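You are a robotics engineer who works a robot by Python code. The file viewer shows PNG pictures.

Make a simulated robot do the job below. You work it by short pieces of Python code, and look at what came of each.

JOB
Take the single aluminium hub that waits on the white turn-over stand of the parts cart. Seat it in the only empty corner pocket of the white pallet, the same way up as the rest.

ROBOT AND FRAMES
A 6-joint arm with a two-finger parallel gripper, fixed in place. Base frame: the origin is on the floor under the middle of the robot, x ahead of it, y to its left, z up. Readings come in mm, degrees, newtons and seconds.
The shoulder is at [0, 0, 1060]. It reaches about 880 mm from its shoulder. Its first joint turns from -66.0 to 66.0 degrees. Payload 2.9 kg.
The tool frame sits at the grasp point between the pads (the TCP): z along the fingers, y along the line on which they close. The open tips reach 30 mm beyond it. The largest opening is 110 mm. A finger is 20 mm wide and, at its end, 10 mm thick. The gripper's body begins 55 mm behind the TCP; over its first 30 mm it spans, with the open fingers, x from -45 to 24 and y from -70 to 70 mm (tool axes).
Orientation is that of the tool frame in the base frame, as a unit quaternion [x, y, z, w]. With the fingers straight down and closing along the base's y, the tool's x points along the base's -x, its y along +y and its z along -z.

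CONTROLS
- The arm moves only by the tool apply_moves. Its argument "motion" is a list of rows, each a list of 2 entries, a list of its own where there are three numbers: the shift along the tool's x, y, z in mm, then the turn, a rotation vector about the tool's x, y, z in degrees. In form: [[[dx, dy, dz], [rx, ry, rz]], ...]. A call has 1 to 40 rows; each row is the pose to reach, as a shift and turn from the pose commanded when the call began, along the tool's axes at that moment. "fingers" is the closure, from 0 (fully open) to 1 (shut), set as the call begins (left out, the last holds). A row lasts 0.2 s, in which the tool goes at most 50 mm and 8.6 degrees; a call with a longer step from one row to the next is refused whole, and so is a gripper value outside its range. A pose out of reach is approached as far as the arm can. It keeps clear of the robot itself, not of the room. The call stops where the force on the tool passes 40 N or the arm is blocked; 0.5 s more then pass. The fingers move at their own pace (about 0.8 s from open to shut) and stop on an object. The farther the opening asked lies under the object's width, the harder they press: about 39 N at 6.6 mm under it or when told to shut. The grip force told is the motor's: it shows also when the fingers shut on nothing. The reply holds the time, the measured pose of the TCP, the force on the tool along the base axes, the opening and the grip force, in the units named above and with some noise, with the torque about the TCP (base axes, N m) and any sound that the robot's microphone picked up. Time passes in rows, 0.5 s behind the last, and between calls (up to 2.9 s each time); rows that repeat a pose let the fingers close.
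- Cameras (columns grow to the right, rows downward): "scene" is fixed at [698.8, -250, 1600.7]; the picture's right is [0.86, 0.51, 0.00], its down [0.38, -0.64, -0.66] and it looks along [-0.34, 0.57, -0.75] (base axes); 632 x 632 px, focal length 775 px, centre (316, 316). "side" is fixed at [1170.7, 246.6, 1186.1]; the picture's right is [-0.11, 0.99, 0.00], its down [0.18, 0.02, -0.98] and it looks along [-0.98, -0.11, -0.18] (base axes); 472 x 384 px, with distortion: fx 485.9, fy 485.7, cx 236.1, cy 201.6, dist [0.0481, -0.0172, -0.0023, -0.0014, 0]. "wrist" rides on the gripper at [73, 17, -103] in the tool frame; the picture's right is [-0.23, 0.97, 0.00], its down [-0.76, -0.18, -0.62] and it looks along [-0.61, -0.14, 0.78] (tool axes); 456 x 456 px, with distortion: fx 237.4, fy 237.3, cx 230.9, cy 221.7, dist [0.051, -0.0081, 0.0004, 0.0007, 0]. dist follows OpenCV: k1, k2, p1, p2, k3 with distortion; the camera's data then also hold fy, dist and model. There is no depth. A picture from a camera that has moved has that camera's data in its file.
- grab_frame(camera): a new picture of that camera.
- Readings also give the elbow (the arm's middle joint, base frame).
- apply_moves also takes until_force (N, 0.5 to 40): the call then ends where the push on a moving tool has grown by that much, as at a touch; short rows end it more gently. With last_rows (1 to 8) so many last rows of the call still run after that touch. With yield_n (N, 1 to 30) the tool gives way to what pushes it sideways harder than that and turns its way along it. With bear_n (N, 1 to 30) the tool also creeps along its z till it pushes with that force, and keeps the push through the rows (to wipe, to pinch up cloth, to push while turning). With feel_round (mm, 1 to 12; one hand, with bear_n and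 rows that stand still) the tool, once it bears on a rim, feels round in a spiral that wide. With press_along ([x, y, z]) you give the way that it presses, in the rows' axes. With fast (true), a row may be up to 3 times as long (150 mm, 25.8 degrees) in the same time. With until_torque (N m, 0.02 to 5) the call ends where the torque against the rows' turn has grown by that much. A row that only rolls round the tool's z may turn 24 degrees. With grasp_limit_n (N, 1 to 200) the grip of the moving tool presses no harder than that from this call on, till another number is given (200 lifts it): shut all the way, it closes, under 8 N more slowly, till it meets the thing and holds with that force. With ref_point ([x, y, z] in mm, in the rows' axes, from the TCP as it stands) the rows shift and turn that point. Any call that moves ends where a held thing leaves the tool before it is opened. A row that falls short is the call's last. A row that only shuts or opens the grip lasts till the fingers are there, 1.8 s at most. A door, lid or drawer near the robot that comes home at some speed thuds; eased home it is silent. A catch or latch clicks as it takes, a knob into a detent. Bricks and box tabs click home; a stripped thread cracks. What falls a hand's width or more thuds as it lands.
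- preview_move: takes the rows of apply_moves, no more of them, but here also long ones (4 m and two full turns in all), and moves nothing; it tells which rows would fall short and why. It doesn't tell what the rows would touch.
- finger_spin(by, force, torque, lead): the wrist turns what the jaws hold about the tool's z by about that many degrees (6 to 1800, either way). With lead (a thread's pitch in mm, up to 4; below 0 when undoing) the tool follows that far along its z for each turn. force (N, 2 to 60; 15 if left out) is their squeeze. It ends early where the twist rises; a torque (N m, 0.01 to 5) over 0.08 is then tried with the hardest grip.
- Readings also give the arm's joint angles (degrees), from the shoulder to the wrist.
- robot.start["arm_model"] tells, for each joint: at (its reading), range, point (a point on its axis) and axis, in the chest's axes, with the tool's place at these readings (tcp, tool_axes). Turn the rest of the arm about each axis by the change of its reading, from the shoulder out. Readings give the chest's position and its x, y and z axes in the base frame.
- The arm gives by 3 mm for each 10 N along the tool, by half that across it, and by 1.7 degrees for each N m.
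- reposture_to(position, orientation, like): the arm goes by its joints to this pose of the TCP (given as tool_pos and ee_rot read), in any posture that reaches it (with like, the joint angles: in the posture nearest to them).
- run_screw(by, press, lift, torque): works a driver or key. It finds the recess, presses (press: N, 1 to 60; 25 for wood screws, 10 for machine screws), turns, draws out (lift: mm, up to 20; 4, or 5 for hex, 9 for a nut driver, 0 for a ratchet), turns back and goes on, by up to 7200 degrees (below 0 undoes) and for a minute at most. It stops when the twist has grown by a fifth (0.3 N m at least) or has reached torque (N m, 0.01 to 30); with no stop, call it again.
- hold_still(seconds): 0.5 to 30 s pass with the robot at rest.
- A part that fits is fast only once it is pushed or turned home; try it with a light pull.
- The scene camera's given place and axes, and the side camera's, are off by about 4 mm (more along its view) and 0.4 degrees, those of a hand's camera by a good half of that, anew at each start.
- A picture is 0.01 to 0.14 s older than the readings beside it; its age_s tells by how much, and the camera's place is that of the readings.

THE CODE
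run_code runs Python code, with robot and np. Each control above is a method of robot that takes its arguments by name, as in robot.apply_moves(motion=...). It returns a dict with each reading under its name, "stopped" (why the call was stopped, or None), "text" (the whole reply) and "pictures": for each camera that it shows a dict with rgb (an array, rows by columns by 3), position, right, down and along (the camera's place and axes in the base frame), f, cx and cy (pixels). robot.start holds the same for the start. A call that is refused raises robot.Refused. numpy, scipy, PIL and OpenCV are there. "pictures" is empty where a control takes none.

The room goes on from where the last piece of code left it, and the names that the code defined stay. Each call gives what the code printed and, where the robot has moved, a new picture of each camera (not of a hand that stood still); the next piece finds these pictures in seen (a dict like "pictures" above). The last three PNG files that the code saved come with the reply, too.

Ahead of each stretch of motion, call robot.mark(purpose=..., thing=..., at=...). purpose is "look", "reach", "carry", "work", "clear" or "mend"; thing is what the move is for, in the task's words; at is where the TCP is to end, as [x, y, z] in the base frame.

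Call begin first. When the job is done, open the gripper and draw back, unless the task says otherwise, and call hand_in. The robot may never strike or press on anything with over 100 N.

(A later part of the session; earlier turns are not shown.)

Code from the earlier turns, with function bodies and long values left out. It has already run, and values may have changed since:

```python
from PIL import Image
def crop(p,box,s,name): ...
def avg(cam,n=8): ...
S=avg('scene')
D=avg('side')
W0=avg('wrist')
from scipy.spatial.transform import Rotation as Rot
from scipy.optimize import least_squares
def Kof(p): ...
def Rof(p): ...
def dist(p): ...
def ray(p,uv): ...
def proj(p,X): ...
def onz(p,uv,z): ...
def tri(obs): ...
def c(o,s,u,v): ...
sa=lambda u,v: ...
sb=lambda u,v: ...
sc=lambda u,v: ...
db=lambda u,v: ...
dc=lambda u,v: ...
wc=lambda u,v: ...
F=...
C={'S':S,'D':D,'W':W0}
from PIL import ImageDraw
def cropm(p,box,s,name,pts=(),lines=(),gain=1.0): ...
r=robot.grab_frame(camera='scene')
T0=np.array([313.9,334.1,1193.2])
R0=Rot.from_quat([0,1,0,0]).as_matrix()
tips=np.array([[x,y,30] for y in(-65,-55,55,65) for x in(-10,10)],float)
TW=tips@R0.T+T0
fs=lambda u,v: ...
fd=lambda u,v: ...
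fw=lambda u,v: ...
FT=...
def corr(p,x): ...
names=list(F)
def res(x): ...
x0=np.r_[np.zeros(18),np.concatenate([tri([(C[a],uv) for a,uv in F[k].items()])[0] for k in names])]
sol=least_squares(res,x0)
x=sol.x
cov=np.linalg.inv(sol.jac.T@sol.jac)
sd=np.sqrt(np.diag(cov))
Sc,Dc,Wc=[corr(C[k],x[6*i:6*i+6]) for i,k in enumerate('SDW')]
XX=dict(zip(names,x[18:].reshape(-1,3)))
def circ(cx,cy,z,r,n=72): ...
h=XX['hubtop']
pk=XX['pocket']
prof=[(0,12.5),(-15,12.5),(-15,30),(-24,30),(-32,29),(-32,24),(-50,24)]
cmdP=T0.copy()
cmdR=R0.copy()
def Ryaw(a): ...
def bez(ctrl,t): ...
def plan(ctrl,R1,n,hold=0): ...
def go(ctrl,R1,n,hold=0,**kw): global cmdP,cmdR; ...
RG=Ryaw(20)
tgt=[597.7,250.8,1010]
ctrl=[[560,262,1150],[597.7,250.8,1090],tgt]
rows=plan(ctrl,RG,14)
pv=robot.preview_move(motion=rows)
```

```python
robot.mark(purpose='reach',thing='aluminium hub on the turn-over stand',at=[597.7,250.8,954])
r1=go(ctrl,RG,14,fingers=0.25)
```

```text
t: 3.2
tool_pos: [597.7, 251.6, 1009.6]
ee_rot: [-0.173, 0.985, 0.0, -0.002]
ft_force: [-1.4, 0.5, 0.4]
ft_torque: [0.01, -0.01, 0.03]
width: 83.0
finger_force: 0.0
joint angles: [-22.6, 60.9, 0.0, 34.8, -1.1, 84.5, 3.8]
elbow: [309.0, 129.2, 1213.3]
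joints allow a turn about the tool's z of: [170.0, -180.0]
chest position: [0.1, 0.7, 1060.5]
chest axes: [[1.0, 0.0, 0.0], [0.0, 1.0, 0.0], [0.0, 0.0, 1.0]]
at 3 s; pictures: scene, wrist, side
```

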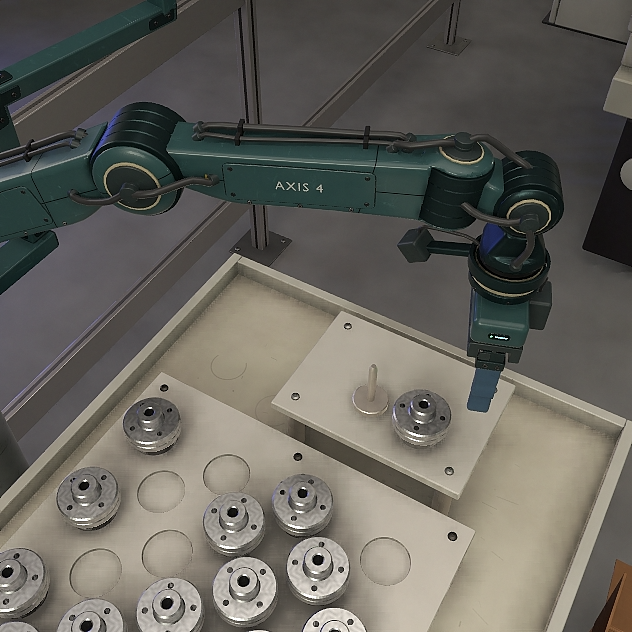

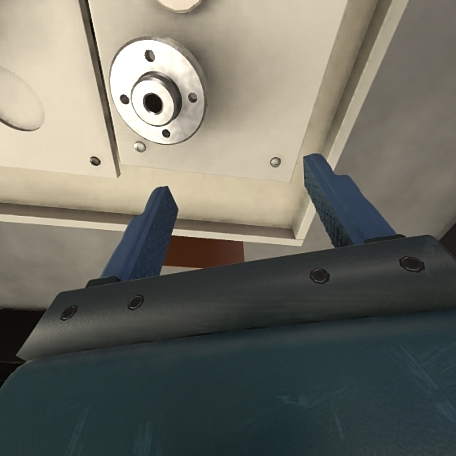

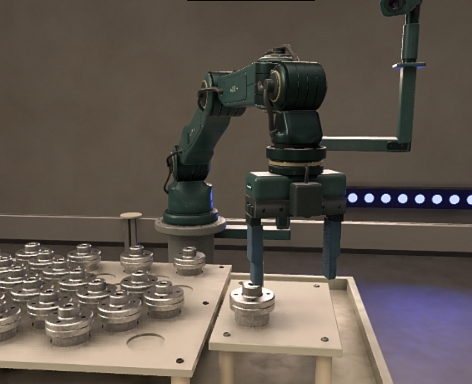

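```python
S1=avg('scene');D1=avg('side');W1=avg('wrist')
print(W1['position'],Rof(W1)); print(r1['pictures'].keys())
for k,p in (('scene',S1),('side',D1),('wrist',W1)):
    if k in r1['pictures']: print(k,np.abs(r1['pictures'][k]['rgb']-p['rgb']).max(), np.abs(seen[k]['rgb']-p['rgb']).max())
cropm(S1,(340,340,520,490),6,'a.png')
cropm(D1,(200,230,360,370),7,'b.png')
cropm(W1,(0,0,340,240),3.6,'c.png')
```

```text
[ 524.1  241.4 1112.8] [[-1.19969509e-01  7.79376284e-01  6.14963352e-01]
 [ 9.92777500e-01  9.44250552e-02  7.40050288e-02]
 [-3.90184101e-04  6.19400127e-01 -7.85075366e-01]]
dict_keys([])
at 3 s; pictures: a.png, b.png, c.png
```

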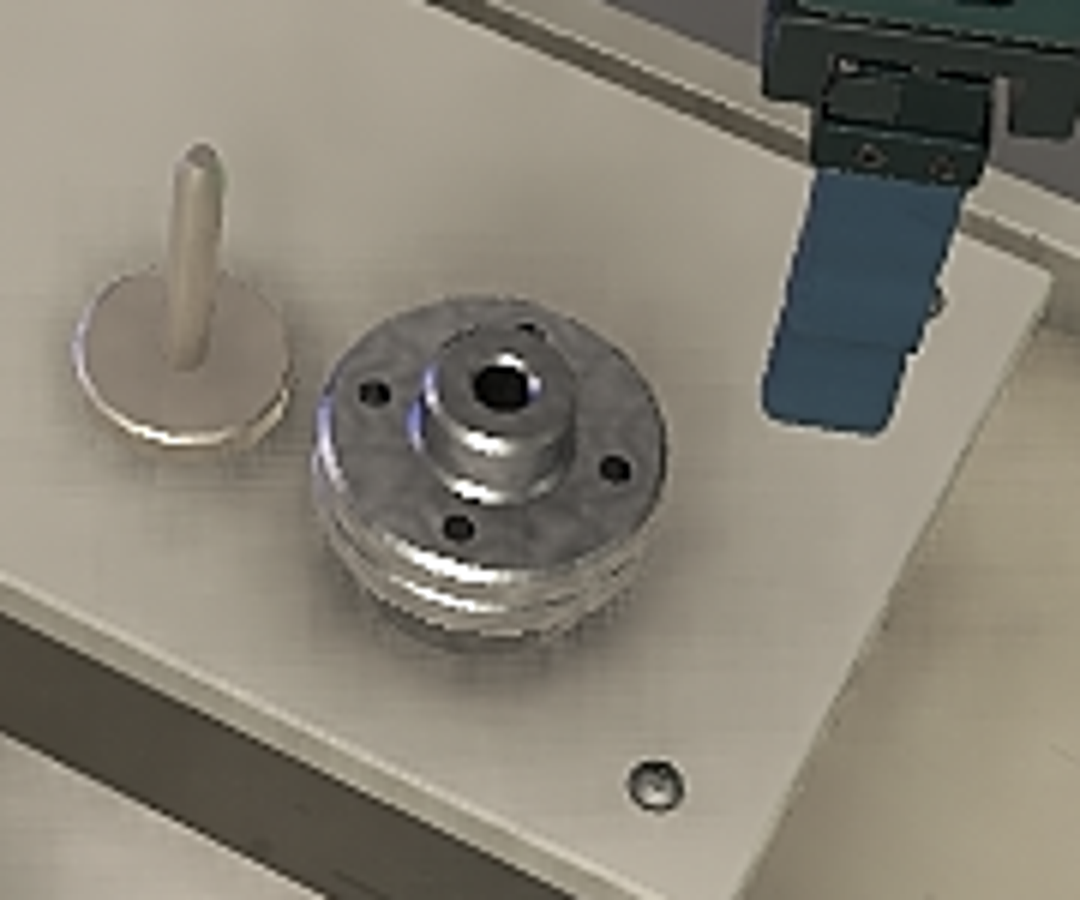

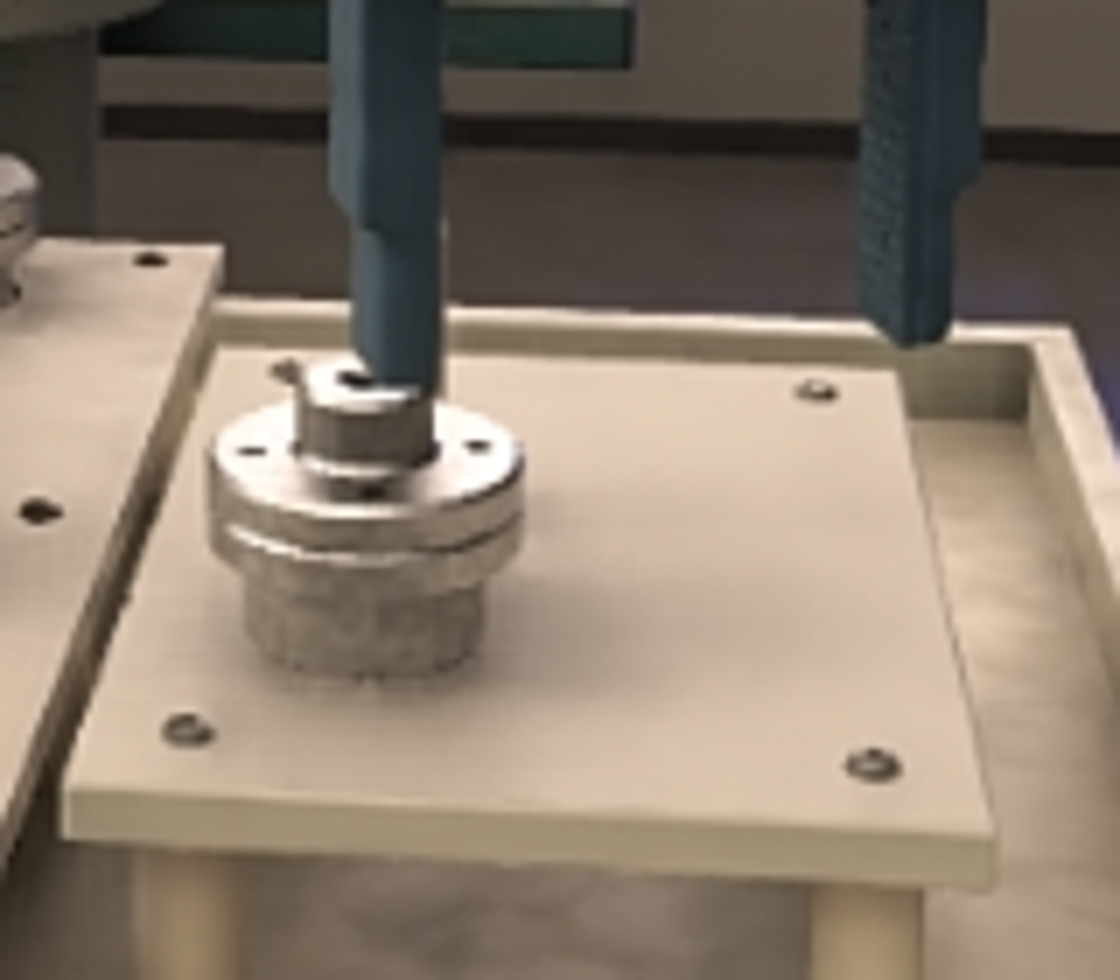

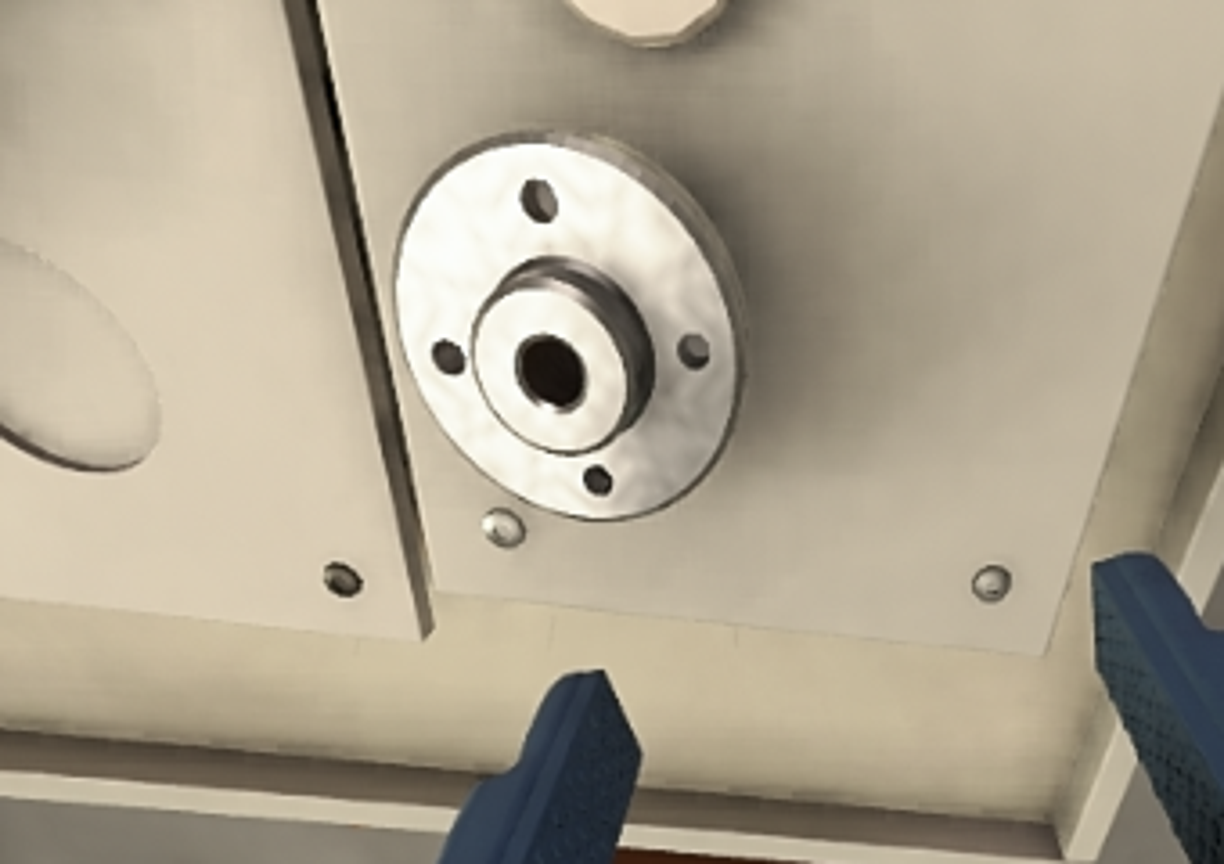

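```python
s1=lambda u,v:c((340,340),6,u,v); d1=lambda u,v:c((200,230),7,u,v); w1=lambda u,v:c((0,0),3.6,u,v)
F['hub2']={'S':s1(502,384),'D':d1(364,379),'W1':w1(551,372)}
F['h1']={'S':s1(374,393),'W1':w1(539,201)}
F['h2']={'S':s1(458,527),'D':d1(251,451),'W1':w1(448,357)}
F['h3']={'S':s1(615,468),'D':d1(371,492),'W1':w1(598,480)}
F['h4']={'D':d1(477,445),'W1':w1(693,351)}
F['st_scr_near_l']['W1']=w1(503,527);F['st_scr_near_r']['W1']=w1(991,583);F['pal_near']['W1']=w1(342,579);F['palcorner']['W1']=w1(423,641)
T1=np.array([597.7,251.2,1009.8]);R1=RG
FT2=[(a,0,t,uv) for a,t,uv in FT]+[('W1',1,[10,-41.3,30],w1(603,669)),('W1',1,[-10,-41.3,30],w1(642,750)),('W1',1,[10,41.3,30],w1(1092,563)),('W1',1,[-10,41.3,30],w1(1096,668)),
 ('D',1,[-10,-41.3,30],d1(437,394)),('D',1,[-10,41.3,30],d1(902,348)),('D',1,[10,41.3,30],d1(858,317)),('S',1,[0,-51.3,30],s1(820,429))]
def corrW(p,xc,T,xp):
    q=corr(p,xc);Rr=Rot.from_rotvec(np.radians(xp[3:])).as_matrix()
    q['position']=T+Rr@(q['position']-T)+xp[:3]
    for k in('right','down','along'): q[k]=Rr@q[k]
    return q
names=list(F);NP=42
def cams_of(x):
    return {'S':corr(S,x[0:6]),'D':corr(D,x[6:12]),'W':corrW(W0,x[12:18],T0,x[18:24]),'W1':corrW(W1,x[12:18],T1,x[24:30])}
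# tool poses as read with the wrist pictures
TR=[(np.array(robot.start['tool_pos']),Rot.from_quat(robot.start['ee_rot']).as_matrix()),(np.array(r1['tool_pos']),Rot.from_quat(r1['ee_rot']).as_matrix())]
for (T,R),p in zip(TR,(W0,W1)): print('cam in tool',(R.T@(p['position']-T)).round(2),(R.T@Rof(p)).round(4).T.tolist())
def res(x):
    cams=cams_of(x);X=dict(zip(names,x[NP:].reshape(-1,3)))
    r=[x[0:6]/[3,3,5,.3,.3,.3],x[6:12]/[3,3,5,.3,.3,.3],x[12:18]/[2,2,3,.2,.2,.2],x[18:24]/[.4,.4,.4,.15,.15,.15],x[24:30]/[.4,.4,.4,.15,.15,.15],x[30:42]/0.3]
    for k,o in F.items():
        for a,uv in o.items(): r.append((proj(cams[a],X[k])[0]-uv)/0.4)
    for a,i,t,uv in FT2:
        T,R=TR[i];xp=x[18+6*i:24+6*i]
        Pw=T+xp[:3]+x[30+3*i:33+3*i]+Rot.from_rotvec(np.radians(xp[3:])).as_matrix()@R@t
        r.append((proj(cams[a],Pw)[0]-uv)/0.8)
    for g in (['st_scr_near_l','st_scr_far_l','st_scr_far_r','st_scr_near_r'],['pal_near','pal_mid','pal_far','pocket','palcorner','palcorner2'],['hubA','hubB','hubC','hubE'],['h1','h2','h3','h4'],['hubtop','hub2']):
        z=np.array([X[k][2] for k in g]); r.append((z-z.mean())/0.5)
    return np.concatenate(r)
C['W1']=W1
x0=np.r_[np.zeros(NP),np.concatenate([tri([(C[a],uv) for a,uv in F[k].items()])[0] for k in names])]
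sol=least_squares(res,x0); x=sol.x
cov=np.linalg.inv(sol.jac.T@sol.jac); sd=np.sqrt(np.diag(cov))
print(sol.cost,x[:36].reshape(-1,6).round(2))
XX=dict(zip(names,x[NP:].reshape(-1,3)))
for i,k in enumerate(names): print(k,XX[k].round(1),sd[NP+3*i:NP+3+3*i].round(1))
print('flange centre',np.mean([XX[k] for k in('h1','h2','h3','h4')],0))
CC=cams_of(x);xcal=x.copy()
h=XX['hub2'];pk=XX['pocket']
prof=[(0,12.3),(-15,29.4),(-32,28.5),(-49.5,23)]
cropm(CC['W1'],(0,0,240,200),5,'c.png',lines=[proj(CC['W1'],circ(h[0],h[1],h[2]+dz,r)) for dz,r in prof]+[proj(CC['W1'],circ(*pk,24.3))])
cropm(D1,(215,270,290,340),12,'b.png',lines=[proj(CC['D'],circ(h[0],h[1],h[2]+dz,r)) for dz,r in prof])
```

```text
cam in tool [  74.3   17.8 -102.4] [[-0.227, 0.9739, 0.0003], [-0.7619, -0.1774, -0.6229], [-0.6066, -0.1416, 0.7823]]
cam in tool [  73.08   15.56 -102.9 ] [[-0.2255, 0.9742, 0.0002], [-0.7625, -0.1764, -0.6225], [-0.6065, -0.1405, 0.7826]]
48.92551100589531 [[ 0.06  0.39 -4.6   0.34  0.1  -0.04]
 [-1.97  2.41  2.35  0.02 -0.12  0.1 ]
 [-2.15 -1.39  1.11 -0.31 -0.15 -0.07]
 [ 0.26 -0.25 -0.23 -0.12 -0.19 -0.03]
 [-0.27  0.31  0.26  0.03  0.05 -0.07]
 [-0.16  0.64 -0.27  0.42 -0.41  0.31]]
hubtop [600.4 249.7 960.1] [0.7 0.6 0.7]
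pintop [499.4 206.2 974.5] [0.6 0.6 0.7]
st_scr_near_l [609.8 170.8 911.3] [0.6 0.6 0.7]
st_scr_far_l [425.8 170.8 911.3] [0.7 0.7 0.7]
st_scr_far_r [425.5 290.2 911.1] [0.7 0.7 0.7]
st_scr_near_r [609.7 289.7 910.9] [0.7 0.6 0.7]
pal_near [639.8 118.2 889. ] [0.7 0.7 0.8]
pal_mid [460.5 118.2 888.8] [0.8 0.8 0.9]
pal_far [281.4 118.  888.9] [0.8 0.8 0.8]
hubA [313.6  61.7 934.5] [0.8 0.8 0.8]
hubB [500.9  62.4 934.6] [0.7 0.8 0.9]
hubC [547.7  12.  934.6] [0.8 0.8 0.9]
hubE [454.4  11.5 934.4] [0.8 0.8 0.9]
pocket [594.4  62.1 888.4] [0.8 0.8 0.8]
palcorner [656.9 135.9 888. ] [0.7 0.7 0.8]
palcorner2 [264.1 135.6 888.1] [0.8 0.8 0.8]
hub2 [562.1 198.5 960.3] [0.5 0.5 0.7]
h1 [541.3 195.4 946.8] [0.5 0.5 0.7]
h2 [565.5 177.6 946.7] [0.6 0.6 0.7]
h3 [583.2 201.8 946.7] [0.6 0.5 0.7]
h4 [559.1 219.3 946.7] [0.5 0.5 0.7]
flange centre [562.25481222 198.50630653 946.72926205]
at 3 s; pictures: c.png, b.png
```

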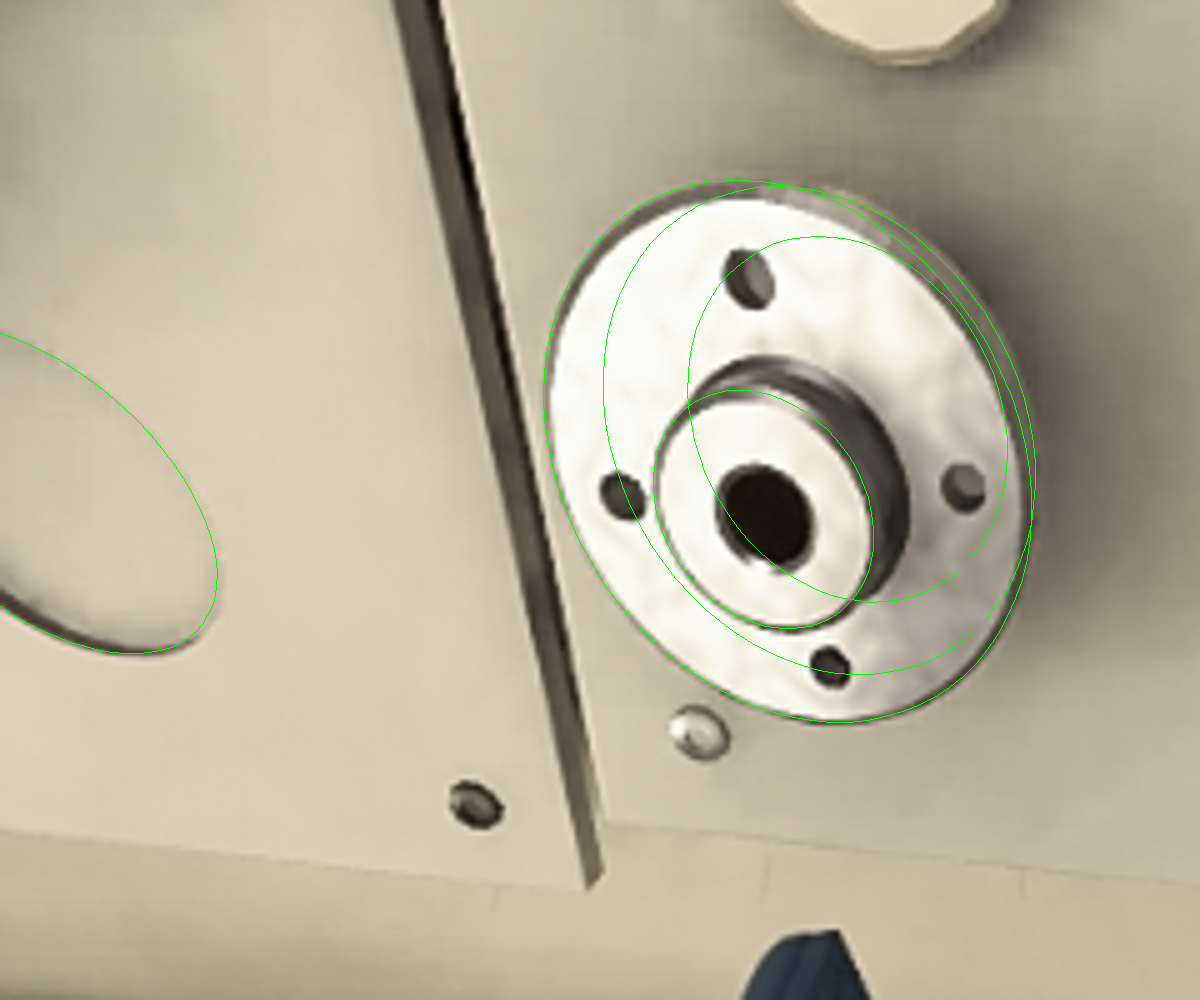

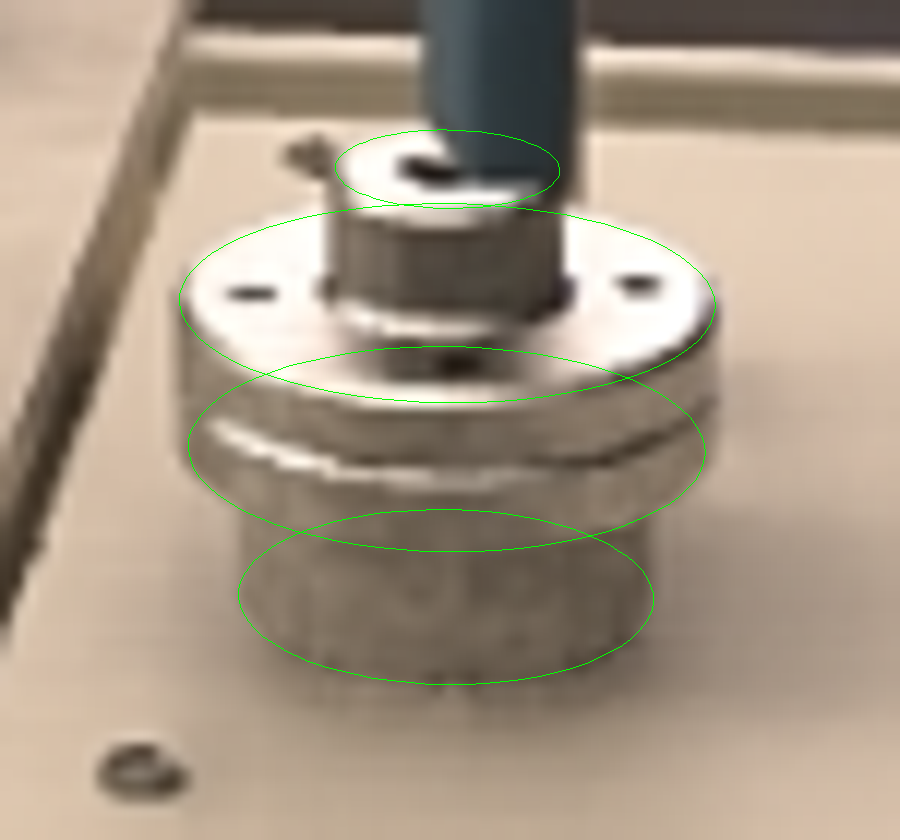

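```python
G=np.array([562.0,198.6,952.0])
robot.mark(purpose='reach',thing='aluminium hub on the turn-over stand',at=G.tolist())
ctrl=[[G[0],G[1],1010],[G[0],G[1],1005],G]
for q in plan(ctrl,RG,9): print(q)
r2=go(ctrl,RG,9)
```

```text
[[2.642, -1.893, 0.005], [0.0, 0.0, 0.0]]
[[10.247, -7.345, 0.092], [0.0, 0.0, 0.0]]
[[21.891, -15.691, 0.635], [0.0, 0.0, 0.0]]
[[36.007, -25.809, 3.202], [0.0, 0.0, 0.0]]
[[47.842, -34.291, 14.015], [0.0, 0.0, 0.0]]
[[50.956, -36.524, 31.066], [0.0, 0.0, 0.0]]
[[51.368, -36.819, 45.392], [0.0, 0.0, 0.0]]
[[51.4, -36.841, 54.75], [0.0, 0.0, 0.0]]
[[51.4, -36.842, 58.0], [0.0, 0.0, 0.0]]
t: 5.7
tool_pos: [562.3, 197.9, 952.3]
ee_rot: [-0.173, 0.985, 0.0, -0.002]
ft_force: [-0.2, 0.0, -0.8]
ft_torque: [0.01, 0.0, 0.0]
width: 83.0
finger_force: 0.1
joint angles: [-19.3, 51.1, 0.0, 65.7, -0.2, 63.4, -0.5]
elbow: [287.0, 100.9, 1268.3]
joints allow a turn about the tool's z of: [170.0, -170.0]
chest position: [0.1, 0.7, 1060.5]
chest axes: [[1.0, 0.0, 0.0], [0.0, 1.0, 0.0], [0.0, 0.0, 1.0]]
at 6 s; pictures: scene, wrist, side
```

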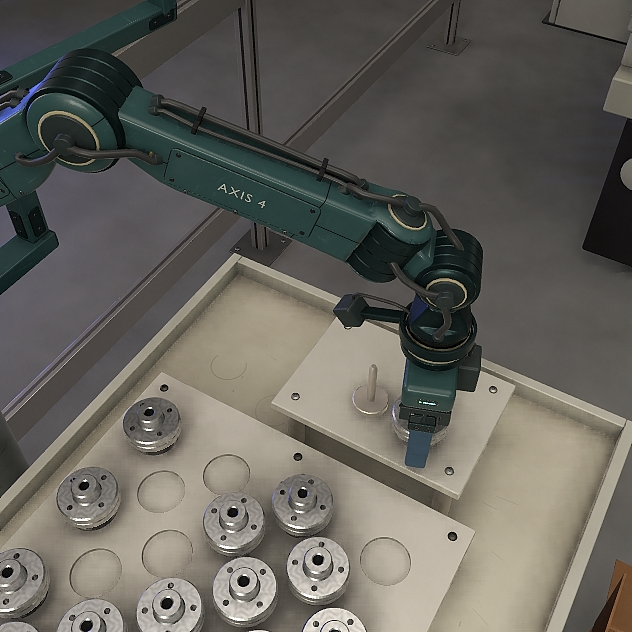

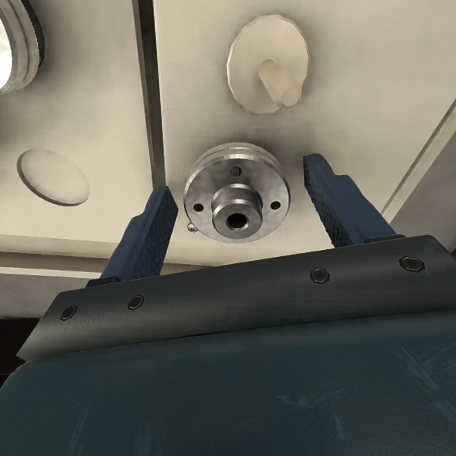

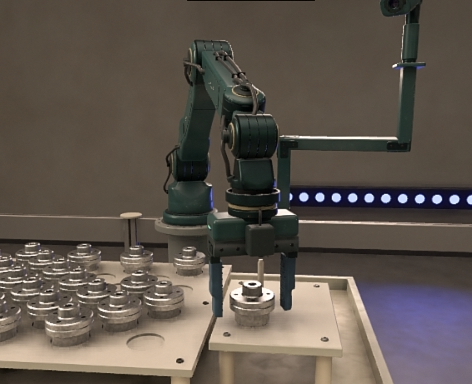

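```python
W2=avg('wrist',4);D2=avg('side',4)
r3=robot.apply_moves(motion=[[[0,0,0],[0,0,0]]],fingers=1.0); print(r3['text'])
W3=avg('wrist',4);D3=avg('side',4)
Wc2=corr(W2,xcal[12:18]);Wc3=corr(W3,xcal[12:18])
cropm(W2,(0,100,340,270),3.6,'a.png',lines=[proj(Wc2,circ(h[0],h[1],h[2]+dz,r)) for dz,r in prof[:2]]+[proj(Wc2,circ(*pk,24.3))])
cropm(W3,(0,100,340,270),3.6,'b.png',lines=[proj(Wc3,circ(h[0],h[1],h[2]+dz,r)) for dz,r in prof[:2]]+[proj(Wc3,circ(*pk,24.3))])
cropm(D3,(200,250,310,345),9,'c.png',lines=[proj(CC['D'],circ(h[0],h[1],h[2]+dz,r)) for dz,r in prof])
```

```text
t: 7.0
tool_pos: [562.3, 197.9, 952.2]
ee_rot: [-0.173, 0.985, 0.0, -0.002]
ft_force: [0.9, -0.2, -0.6]
mean force: [-0.01, 0.31, 0.04]
ft_torque: [-0.04, 0.02, -0.05]
width: 58.8
finger_force: 38.6
joint angles: [-19.3, 51.1, 0.0, 65.7, -0.1, 63.4, -0.5]
elbow: [287.0, 100.9, 1268.3]
joints allow a turn about the tool's z of: [170.0, -170.0]
chest position: [0.1, 0.7, 1060.5]
chest axes: [[1.0, 0.0, 0.0], [0.0, 1.0, 0.0], [0.0, 0.0, 1.0]]
at 7 s; pictures: scene, wrist, side, a.png, b.png, c.png
```

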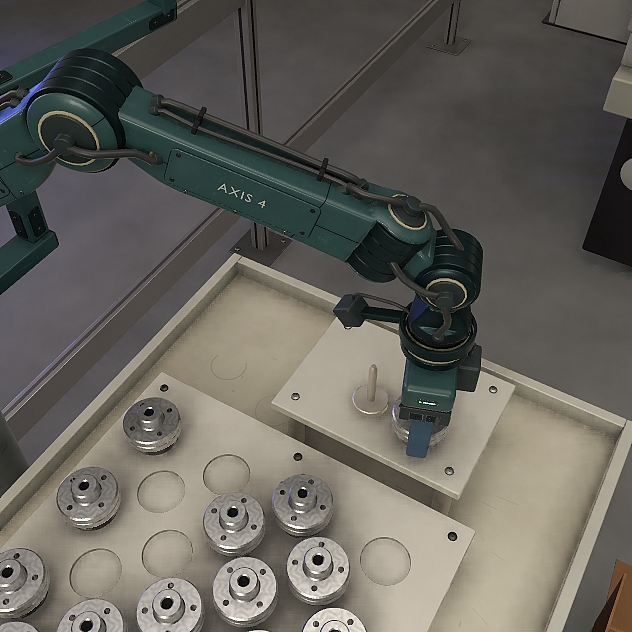

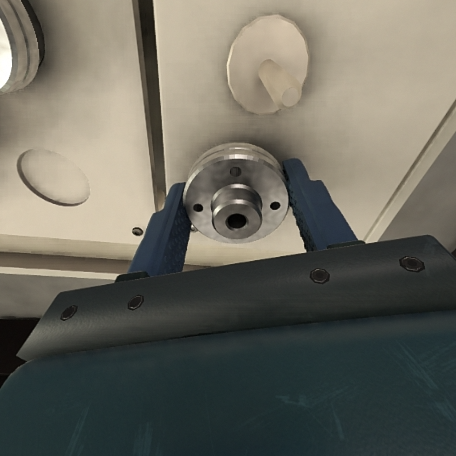

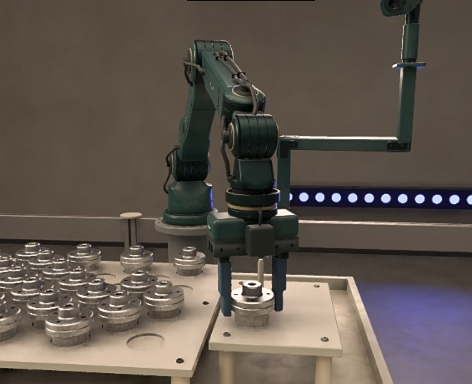

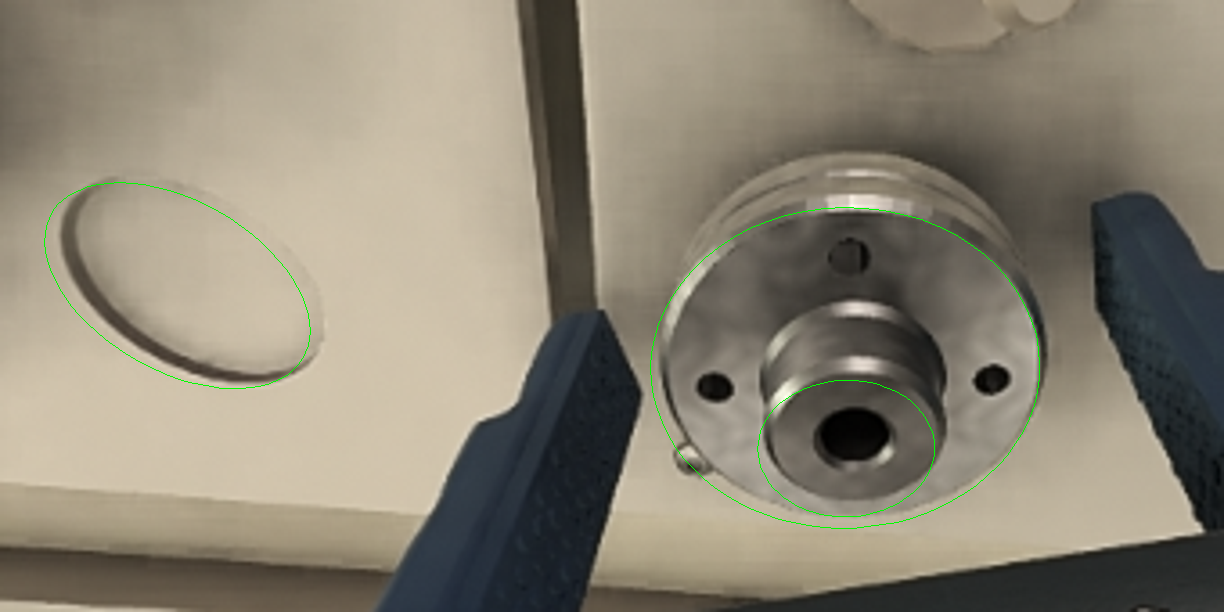

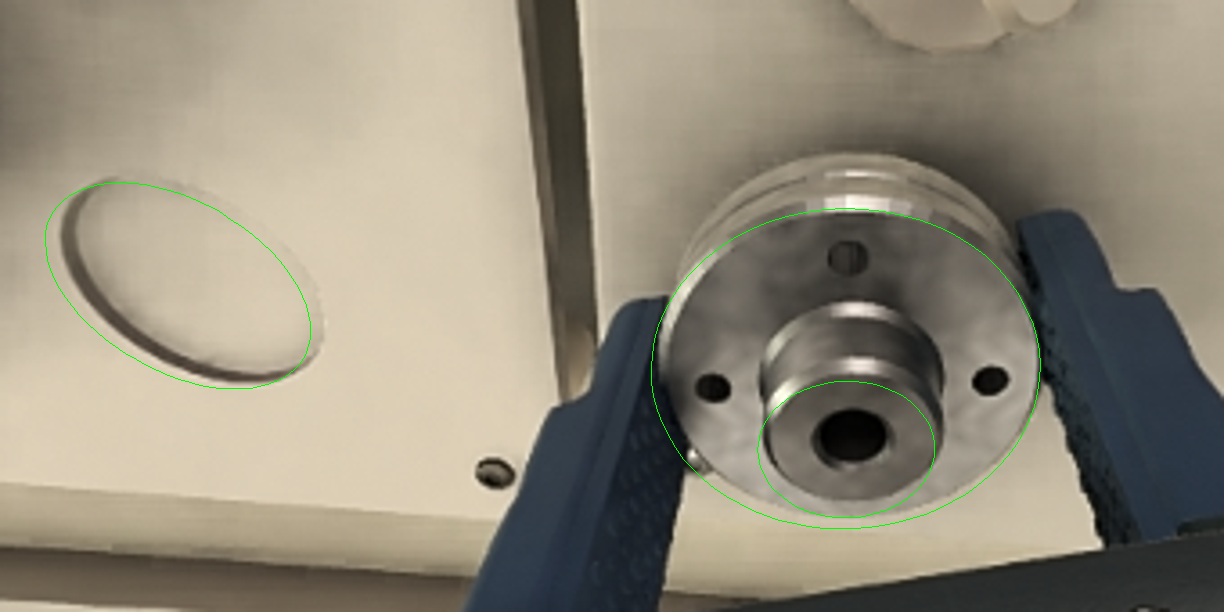

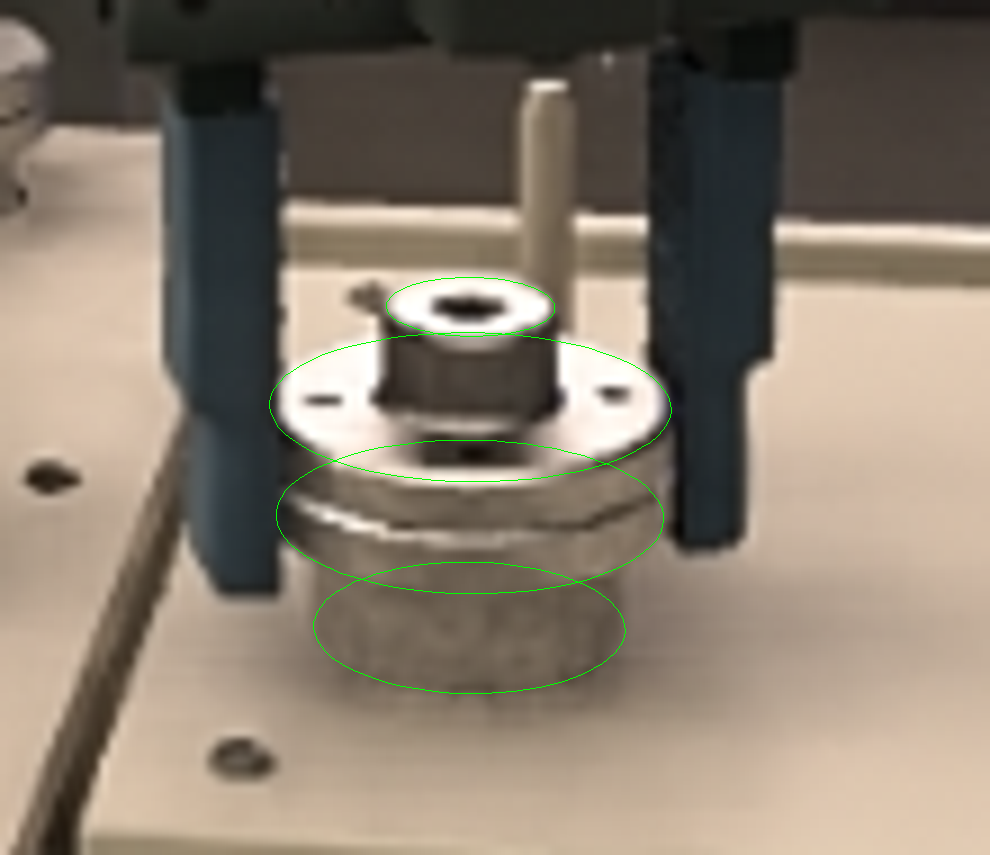

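```python
dxy=pk[:2]-h[:2]+np.array([0,0.3])
E=np.array([G[0]+dxy[0],G[1]+dxy[1],926.2]);print(E)
robot.mark(purpose='carry',thing='aluminium hub to the empty corner pocket of the pallet',at=E.round(1).tolist())
ctrl=[[G[0],G[1],995],[E[0],E[1],1005],[E[0],E[1],985],[E[0],E[1],938]]
for q in plan(ctrl,RG,12): print((cmdP+cmdR@q[0]).round(1))
r4=go(ctrl,RG,12)
```

```text
[594.2989632   62.45677115 926.2       ]
[562.1 198.3 955.2]
[563.  194.5 963.8]
[565.6 183.4 973.6]
[569.7 166.  981.8]
[574.8 144.5 987.5]
[580.5 120.7 990.3]
[586.1  96.8 989. ]
[591.1  76.  981.2]
[593.7  64.9 965.6]
[594.3  62.7 950.7]
[594.3  62.5 941.2]
[594.3  62.5 938. ]
t: 9.7
tool_pos: [594.6, 61.2, 938.7]
ee_rot: [-0.173, 0.985, 0.0, -0.002]
ft_force: [-0.5, -0.3, -1.8]
ft_torque: [0.0, 0.04, 0.01]
width: 58.8
finger_force: 38.5
joint angles: [-6.0, 52.4, 0.0, 65.7, 0.0, 62.1, -14.0]
elbow: [307.2, 32.7, 1258.9]
joints allow a turn about the tool's z of: [180.0, -150.0]
chest position: [0.1, 0.7, 1060.5]
chest axes: [[1.0, 0.0, 0.0], [0.0, 1.0, 0.0], [0.0, 0.0, 1.0]]
at 10 s; pictures: scene, wrist, side
```

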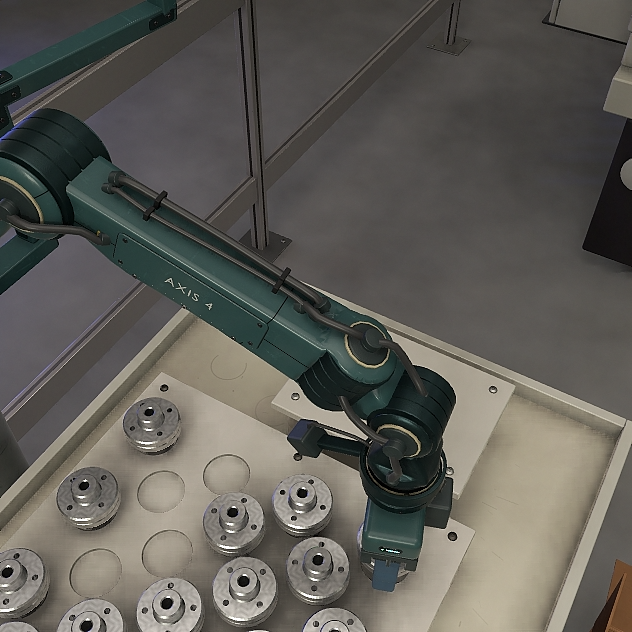

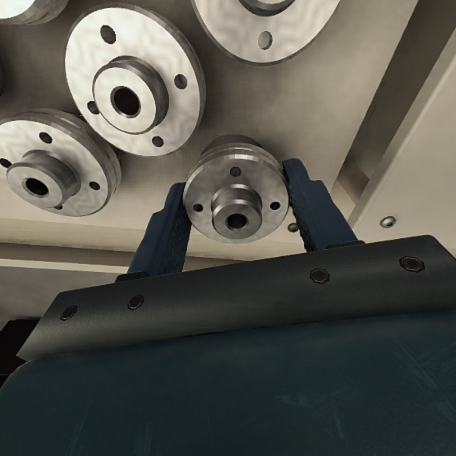

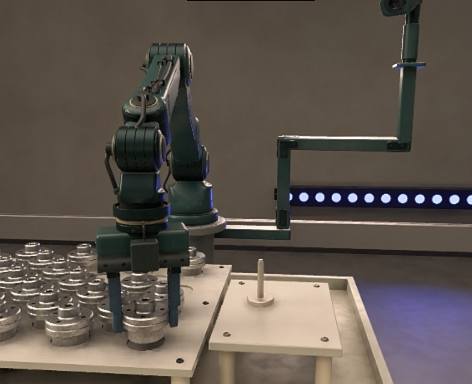

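```python
S4=avg('scene',4);W4=avg('wrist',4);D4=avg('side',4)
hh=np.array([pk[0],pk[1],960.3-13.7])
prof=[(0,12.3),(-14.5,29.6),(-32,29),(-49.5,23)]
L=lambda p:[proj(p,circ(hh[0],hh[1],hh[2]+dz,r)) for dz,r in prof]+[proj(p,circ(*pk,24.3))]
cropm(D4,(105,285,190,360),12,'a.png',lines=L(CC['D']))
cropm(S4,(345,525,425,600),12,'b.png',lines=L(CC['S']))
cropm(W4,(0,0,420,260),3,'c.png',gain=1.3)
```

```text
at 10 s; pictures: a.png, b.png, c.png
```

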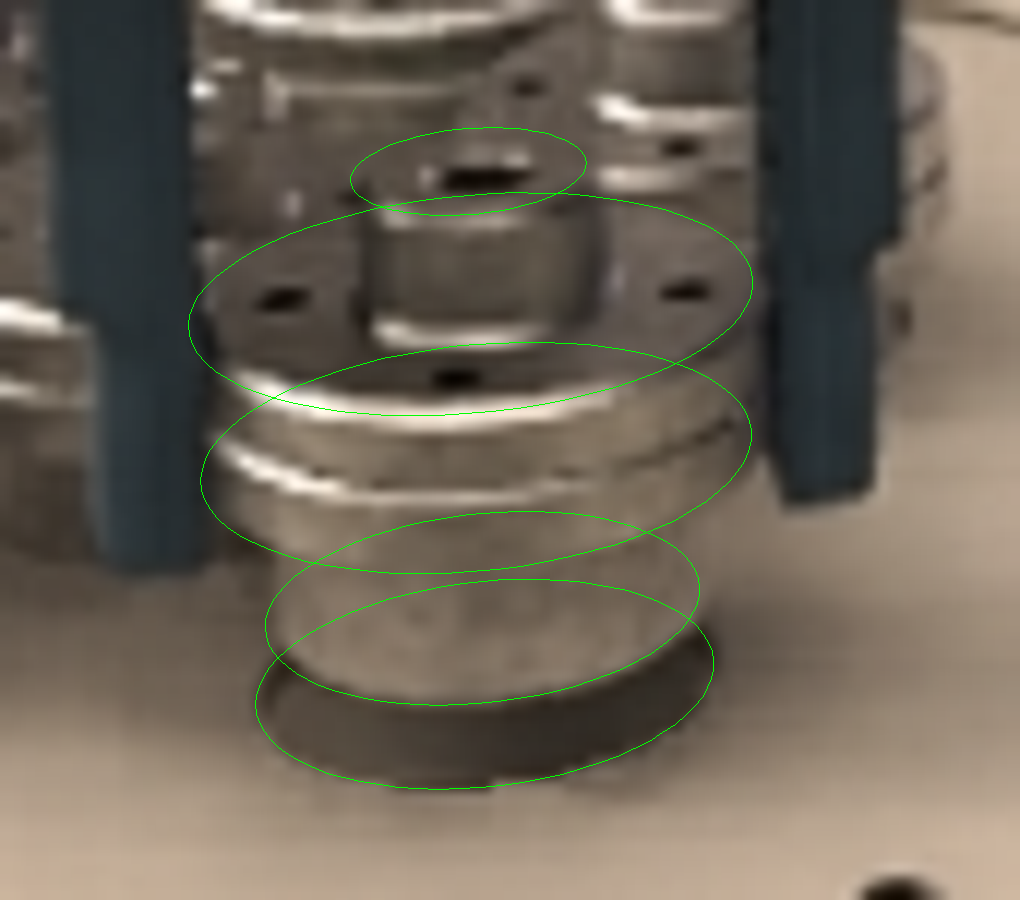

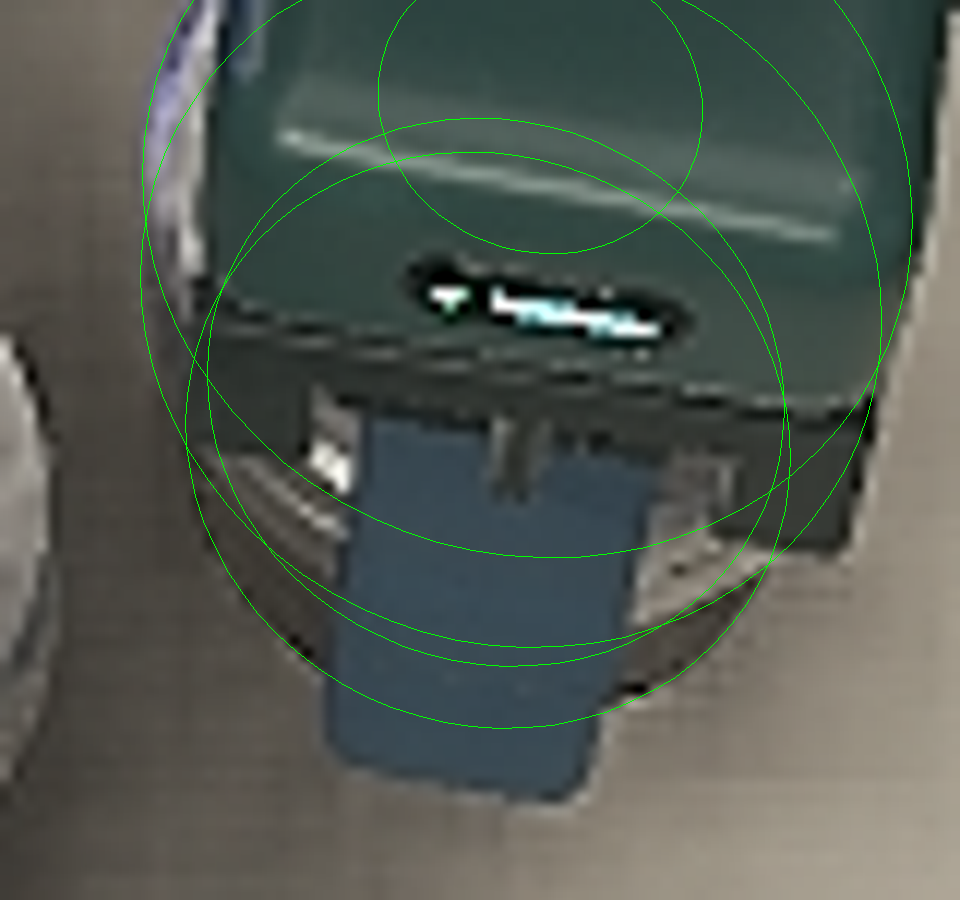

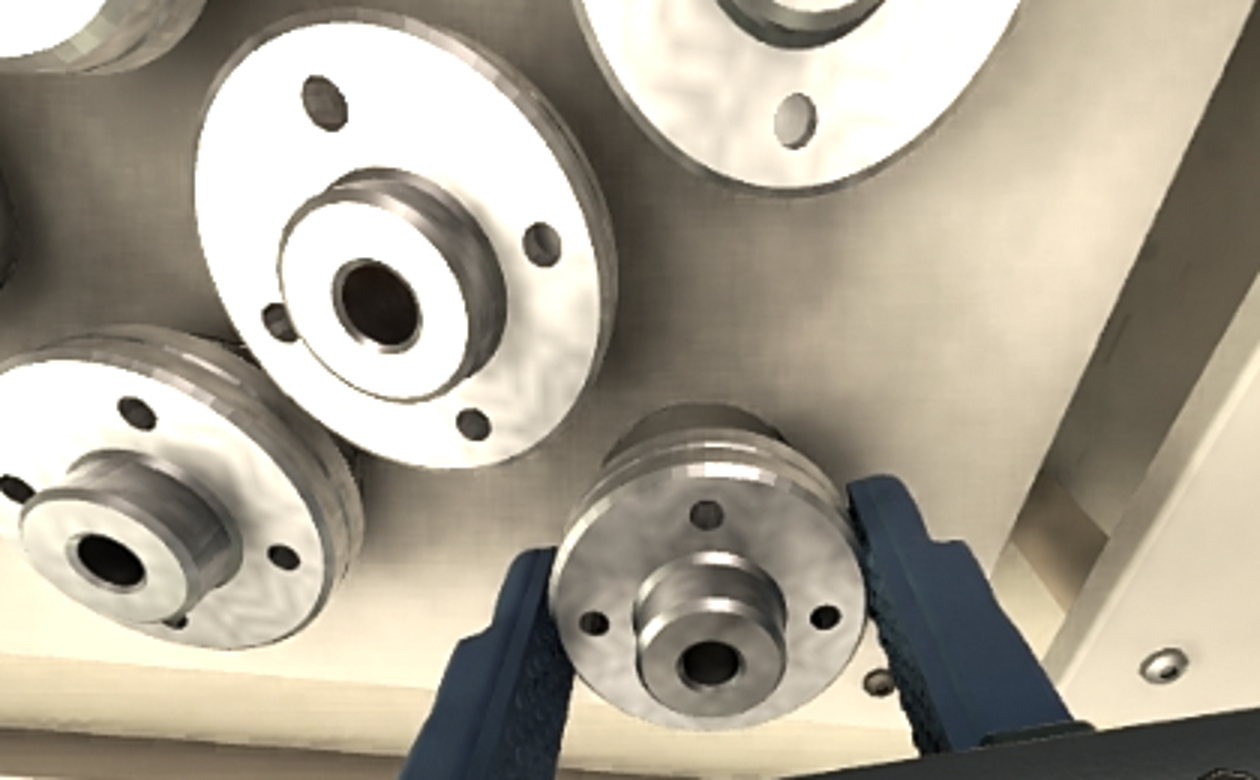

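```python
w4=lambda u,v:c((0,0),3,u,v); d4=lambda u,v:c((105,285),12,u,v)
import copy
F4=copy.deepcopy(F)
F4['hubC']['W4']=w4(378,304);F4['st_scr_near_l']['W4']=w4(1164,665);F4['pal_near']['W4']=w4(879,683)
F4['c1']={'S':sb(226,611),'W4':w4(325,103)};F4['c2']={'S':sb(358,521),'W4':w4(542,245),'D':dc(661,358)}
F4['c3']={'S':sb(455,648),'W4':w4(473,425),'D':dc(598,393)};F4['c4']={'S':sb(321,741),'W4':w4(283,321),'D':dc(530,373)}
F4['b1']={'S':sb(364,336),'W4':w4(795,121),'D':dc(809,337)}
F4['m0']={'D':d4(483,176),'W4':w4(711,665)};F4['m2']={'D':d4(282,299),'W4':w4(594,624)};F4['m4']={'D':d4(685,290),'W4':w4(825,617)}
C['W4']=W4;n4=list(F4);T4=np.array(r4['tool_pos'])
def cams4(x):
    cs=cams_of(x);cs['W4']=corrW(W4,x[12:18],T4,x[36:42]);return cs
def res4(x):
    cams=cams4(x);X=dict(zip(n4,x[NP:].reshape(-1,3)))
    pp=[1,1,1,.25,.25,.25]
    r=[x[0:6]/[3,3,5,.3,.3,.3],x[6:12]/[3,3,5,.3,.3,.3],x[12:18]/[2,2,3,.2,.2,.2],x[18:24]/pp,x[24:30]/pp,x[30:36]/0.5,x[36:42]/pp]
    for k,o in F4.items():
        for a,uv in o.items(): r.append((proj(cams[a],X[k])[0]-uv)/0.35)
    for a,i,t,uv in FT2:
        T,R=TR[i];xp=x[18+6*i:24+6*i]
        Pw=T+xp[:3]+x[30+3*i:33+3*i]+Rot.from_rotvec(np.radians(xp[3:])).as_matrix()@R@t
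        r.append((proj(cams[a],Pw)[0]-uv)/0.8)
    for g in (['st_scr_near_l','st_scr_far_l','st_scr_far_r','st_scr_near_r'],['pal_near','pal_mid','pal_far','pocket','palcorner','palcorner2'],['hubA','hubB','hubC','hubE'],['h1','h2','h3','h4'],['hubtop','hub2'],['c1','c2','c3','c4','b1']):
        z=np.array([X[k][2] for k in g]); r.append((z-z.mean())/0.4)
    return np.concatenate(r)
x0=np.r_[np.zeros(NP),np.concatenate([tri([(C[a],uv) for a,uv in F4[k].items()])[0] for k in n4])]
sol=least_squares(res4,x0); x=sol.x
print(sol.cost,x[:42].reshape(-1,6).round(2))
X4=dict(zip(n4,x[NP:].reshape(-1,3)));C4=cams4(x)
for k in n4: print(k,X4[k].round(1))
print('held',(X4['m2']+X4['m4'])/2,X4['m0'],'pocket',X4['pocket'])
hh=np.r_[((X4['m2']+X4['m4']+X4['m0'])/3)[:2],X4['m0'][2]];pk4=X4['pocket']
L=lambda p:[proj(p,circ(hh[0],hh[1],hh[2]+dz,r)) for dz,r in prof]+[proj(p,circ(*pk4,24.3))]
cropm(W4,(170,115,305,250),8,'c.png',gain=1.6,lines=L(C4['W4']))
cropm(D,(115,320,180,360),16,'a.png',lines=[proj(C4['D'],circ(*pk4,24.3))])
cropm(S,(345,525,425,600),12,'b.png',lines=[proj(C4['S'],circ(*pk4,24.3))])
```

```text
101.86365453025411 [[ 0.79  1.19 -2.03  0.35  0.1  -0.11]
 [-0.84  2.45  3.53 -0.02 -0.18  0.11]
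 [-2.59 -0.97  0.93 -0.19  0.02 -0.05]
 [ 1.11 -1.   -1.29 -0.19 -0.3  -0.04]
 [-0.06  0.82  0.34 -0.04  0.02 -0.12]
 [-0.2   0.98 -0.27  0.58 -0.52  0.4 ]
 [-1.13  0.38  1.27  0.29  0.11  0.05]]
hubtop [600.6 250.  959.8]
pintop [500.  206.5 974.2]
st_scr_near_l [610.  171.3 911.1]
st_scr_far_l [426.7 171.1 911.1]
st_scr_far_r [426.2 290.2 910.9]
st_scr_near_r [609.9 290.2 910.9]
pal_near [640.1 118.7 888.9]
pal_mid [461.3 118.6 888.7]
pal_far [282.7 118.2 888.8]
hubA [314.8  62.1 934.2]
hubB [501.6  63.  934.4]
hubC [548.2  12.9 934.2]
hubE [455.3  12.3 934.2]
pocket [594.8  62.8 888.3]
palcorner [657.1 136.5 888. ]
palcorner2 [265.5 135.8 888. ]
hub2 [562.4 198.8 960. ]
h1 [541.5 195.7 946.5]
h2 [565.8 177.9 946.5]
h3 [583.5 202.2 946.4]
h4 [559.3 219.7 946.5]
c1 [528.8   5.2 920.8]
c2 [540.8  32.2 920.6]
c3 [568.3  20.6 920.7]
c4 [555.9  -6.3 920.7]
b1 [522.7  65.7 920.8]
m0 [594.7  64.  945.9]
m2 [598.1  43.  932.6]
m4 [591.6  85.  932.6]
held [594.86406093  63.99522338 932.60161165] [594.71434784  64.01859553 945.93048077] pocket [594.82248255  62.78245064 888.33778108]
at 10 s; pictures: c.png, a.png, b.png
```

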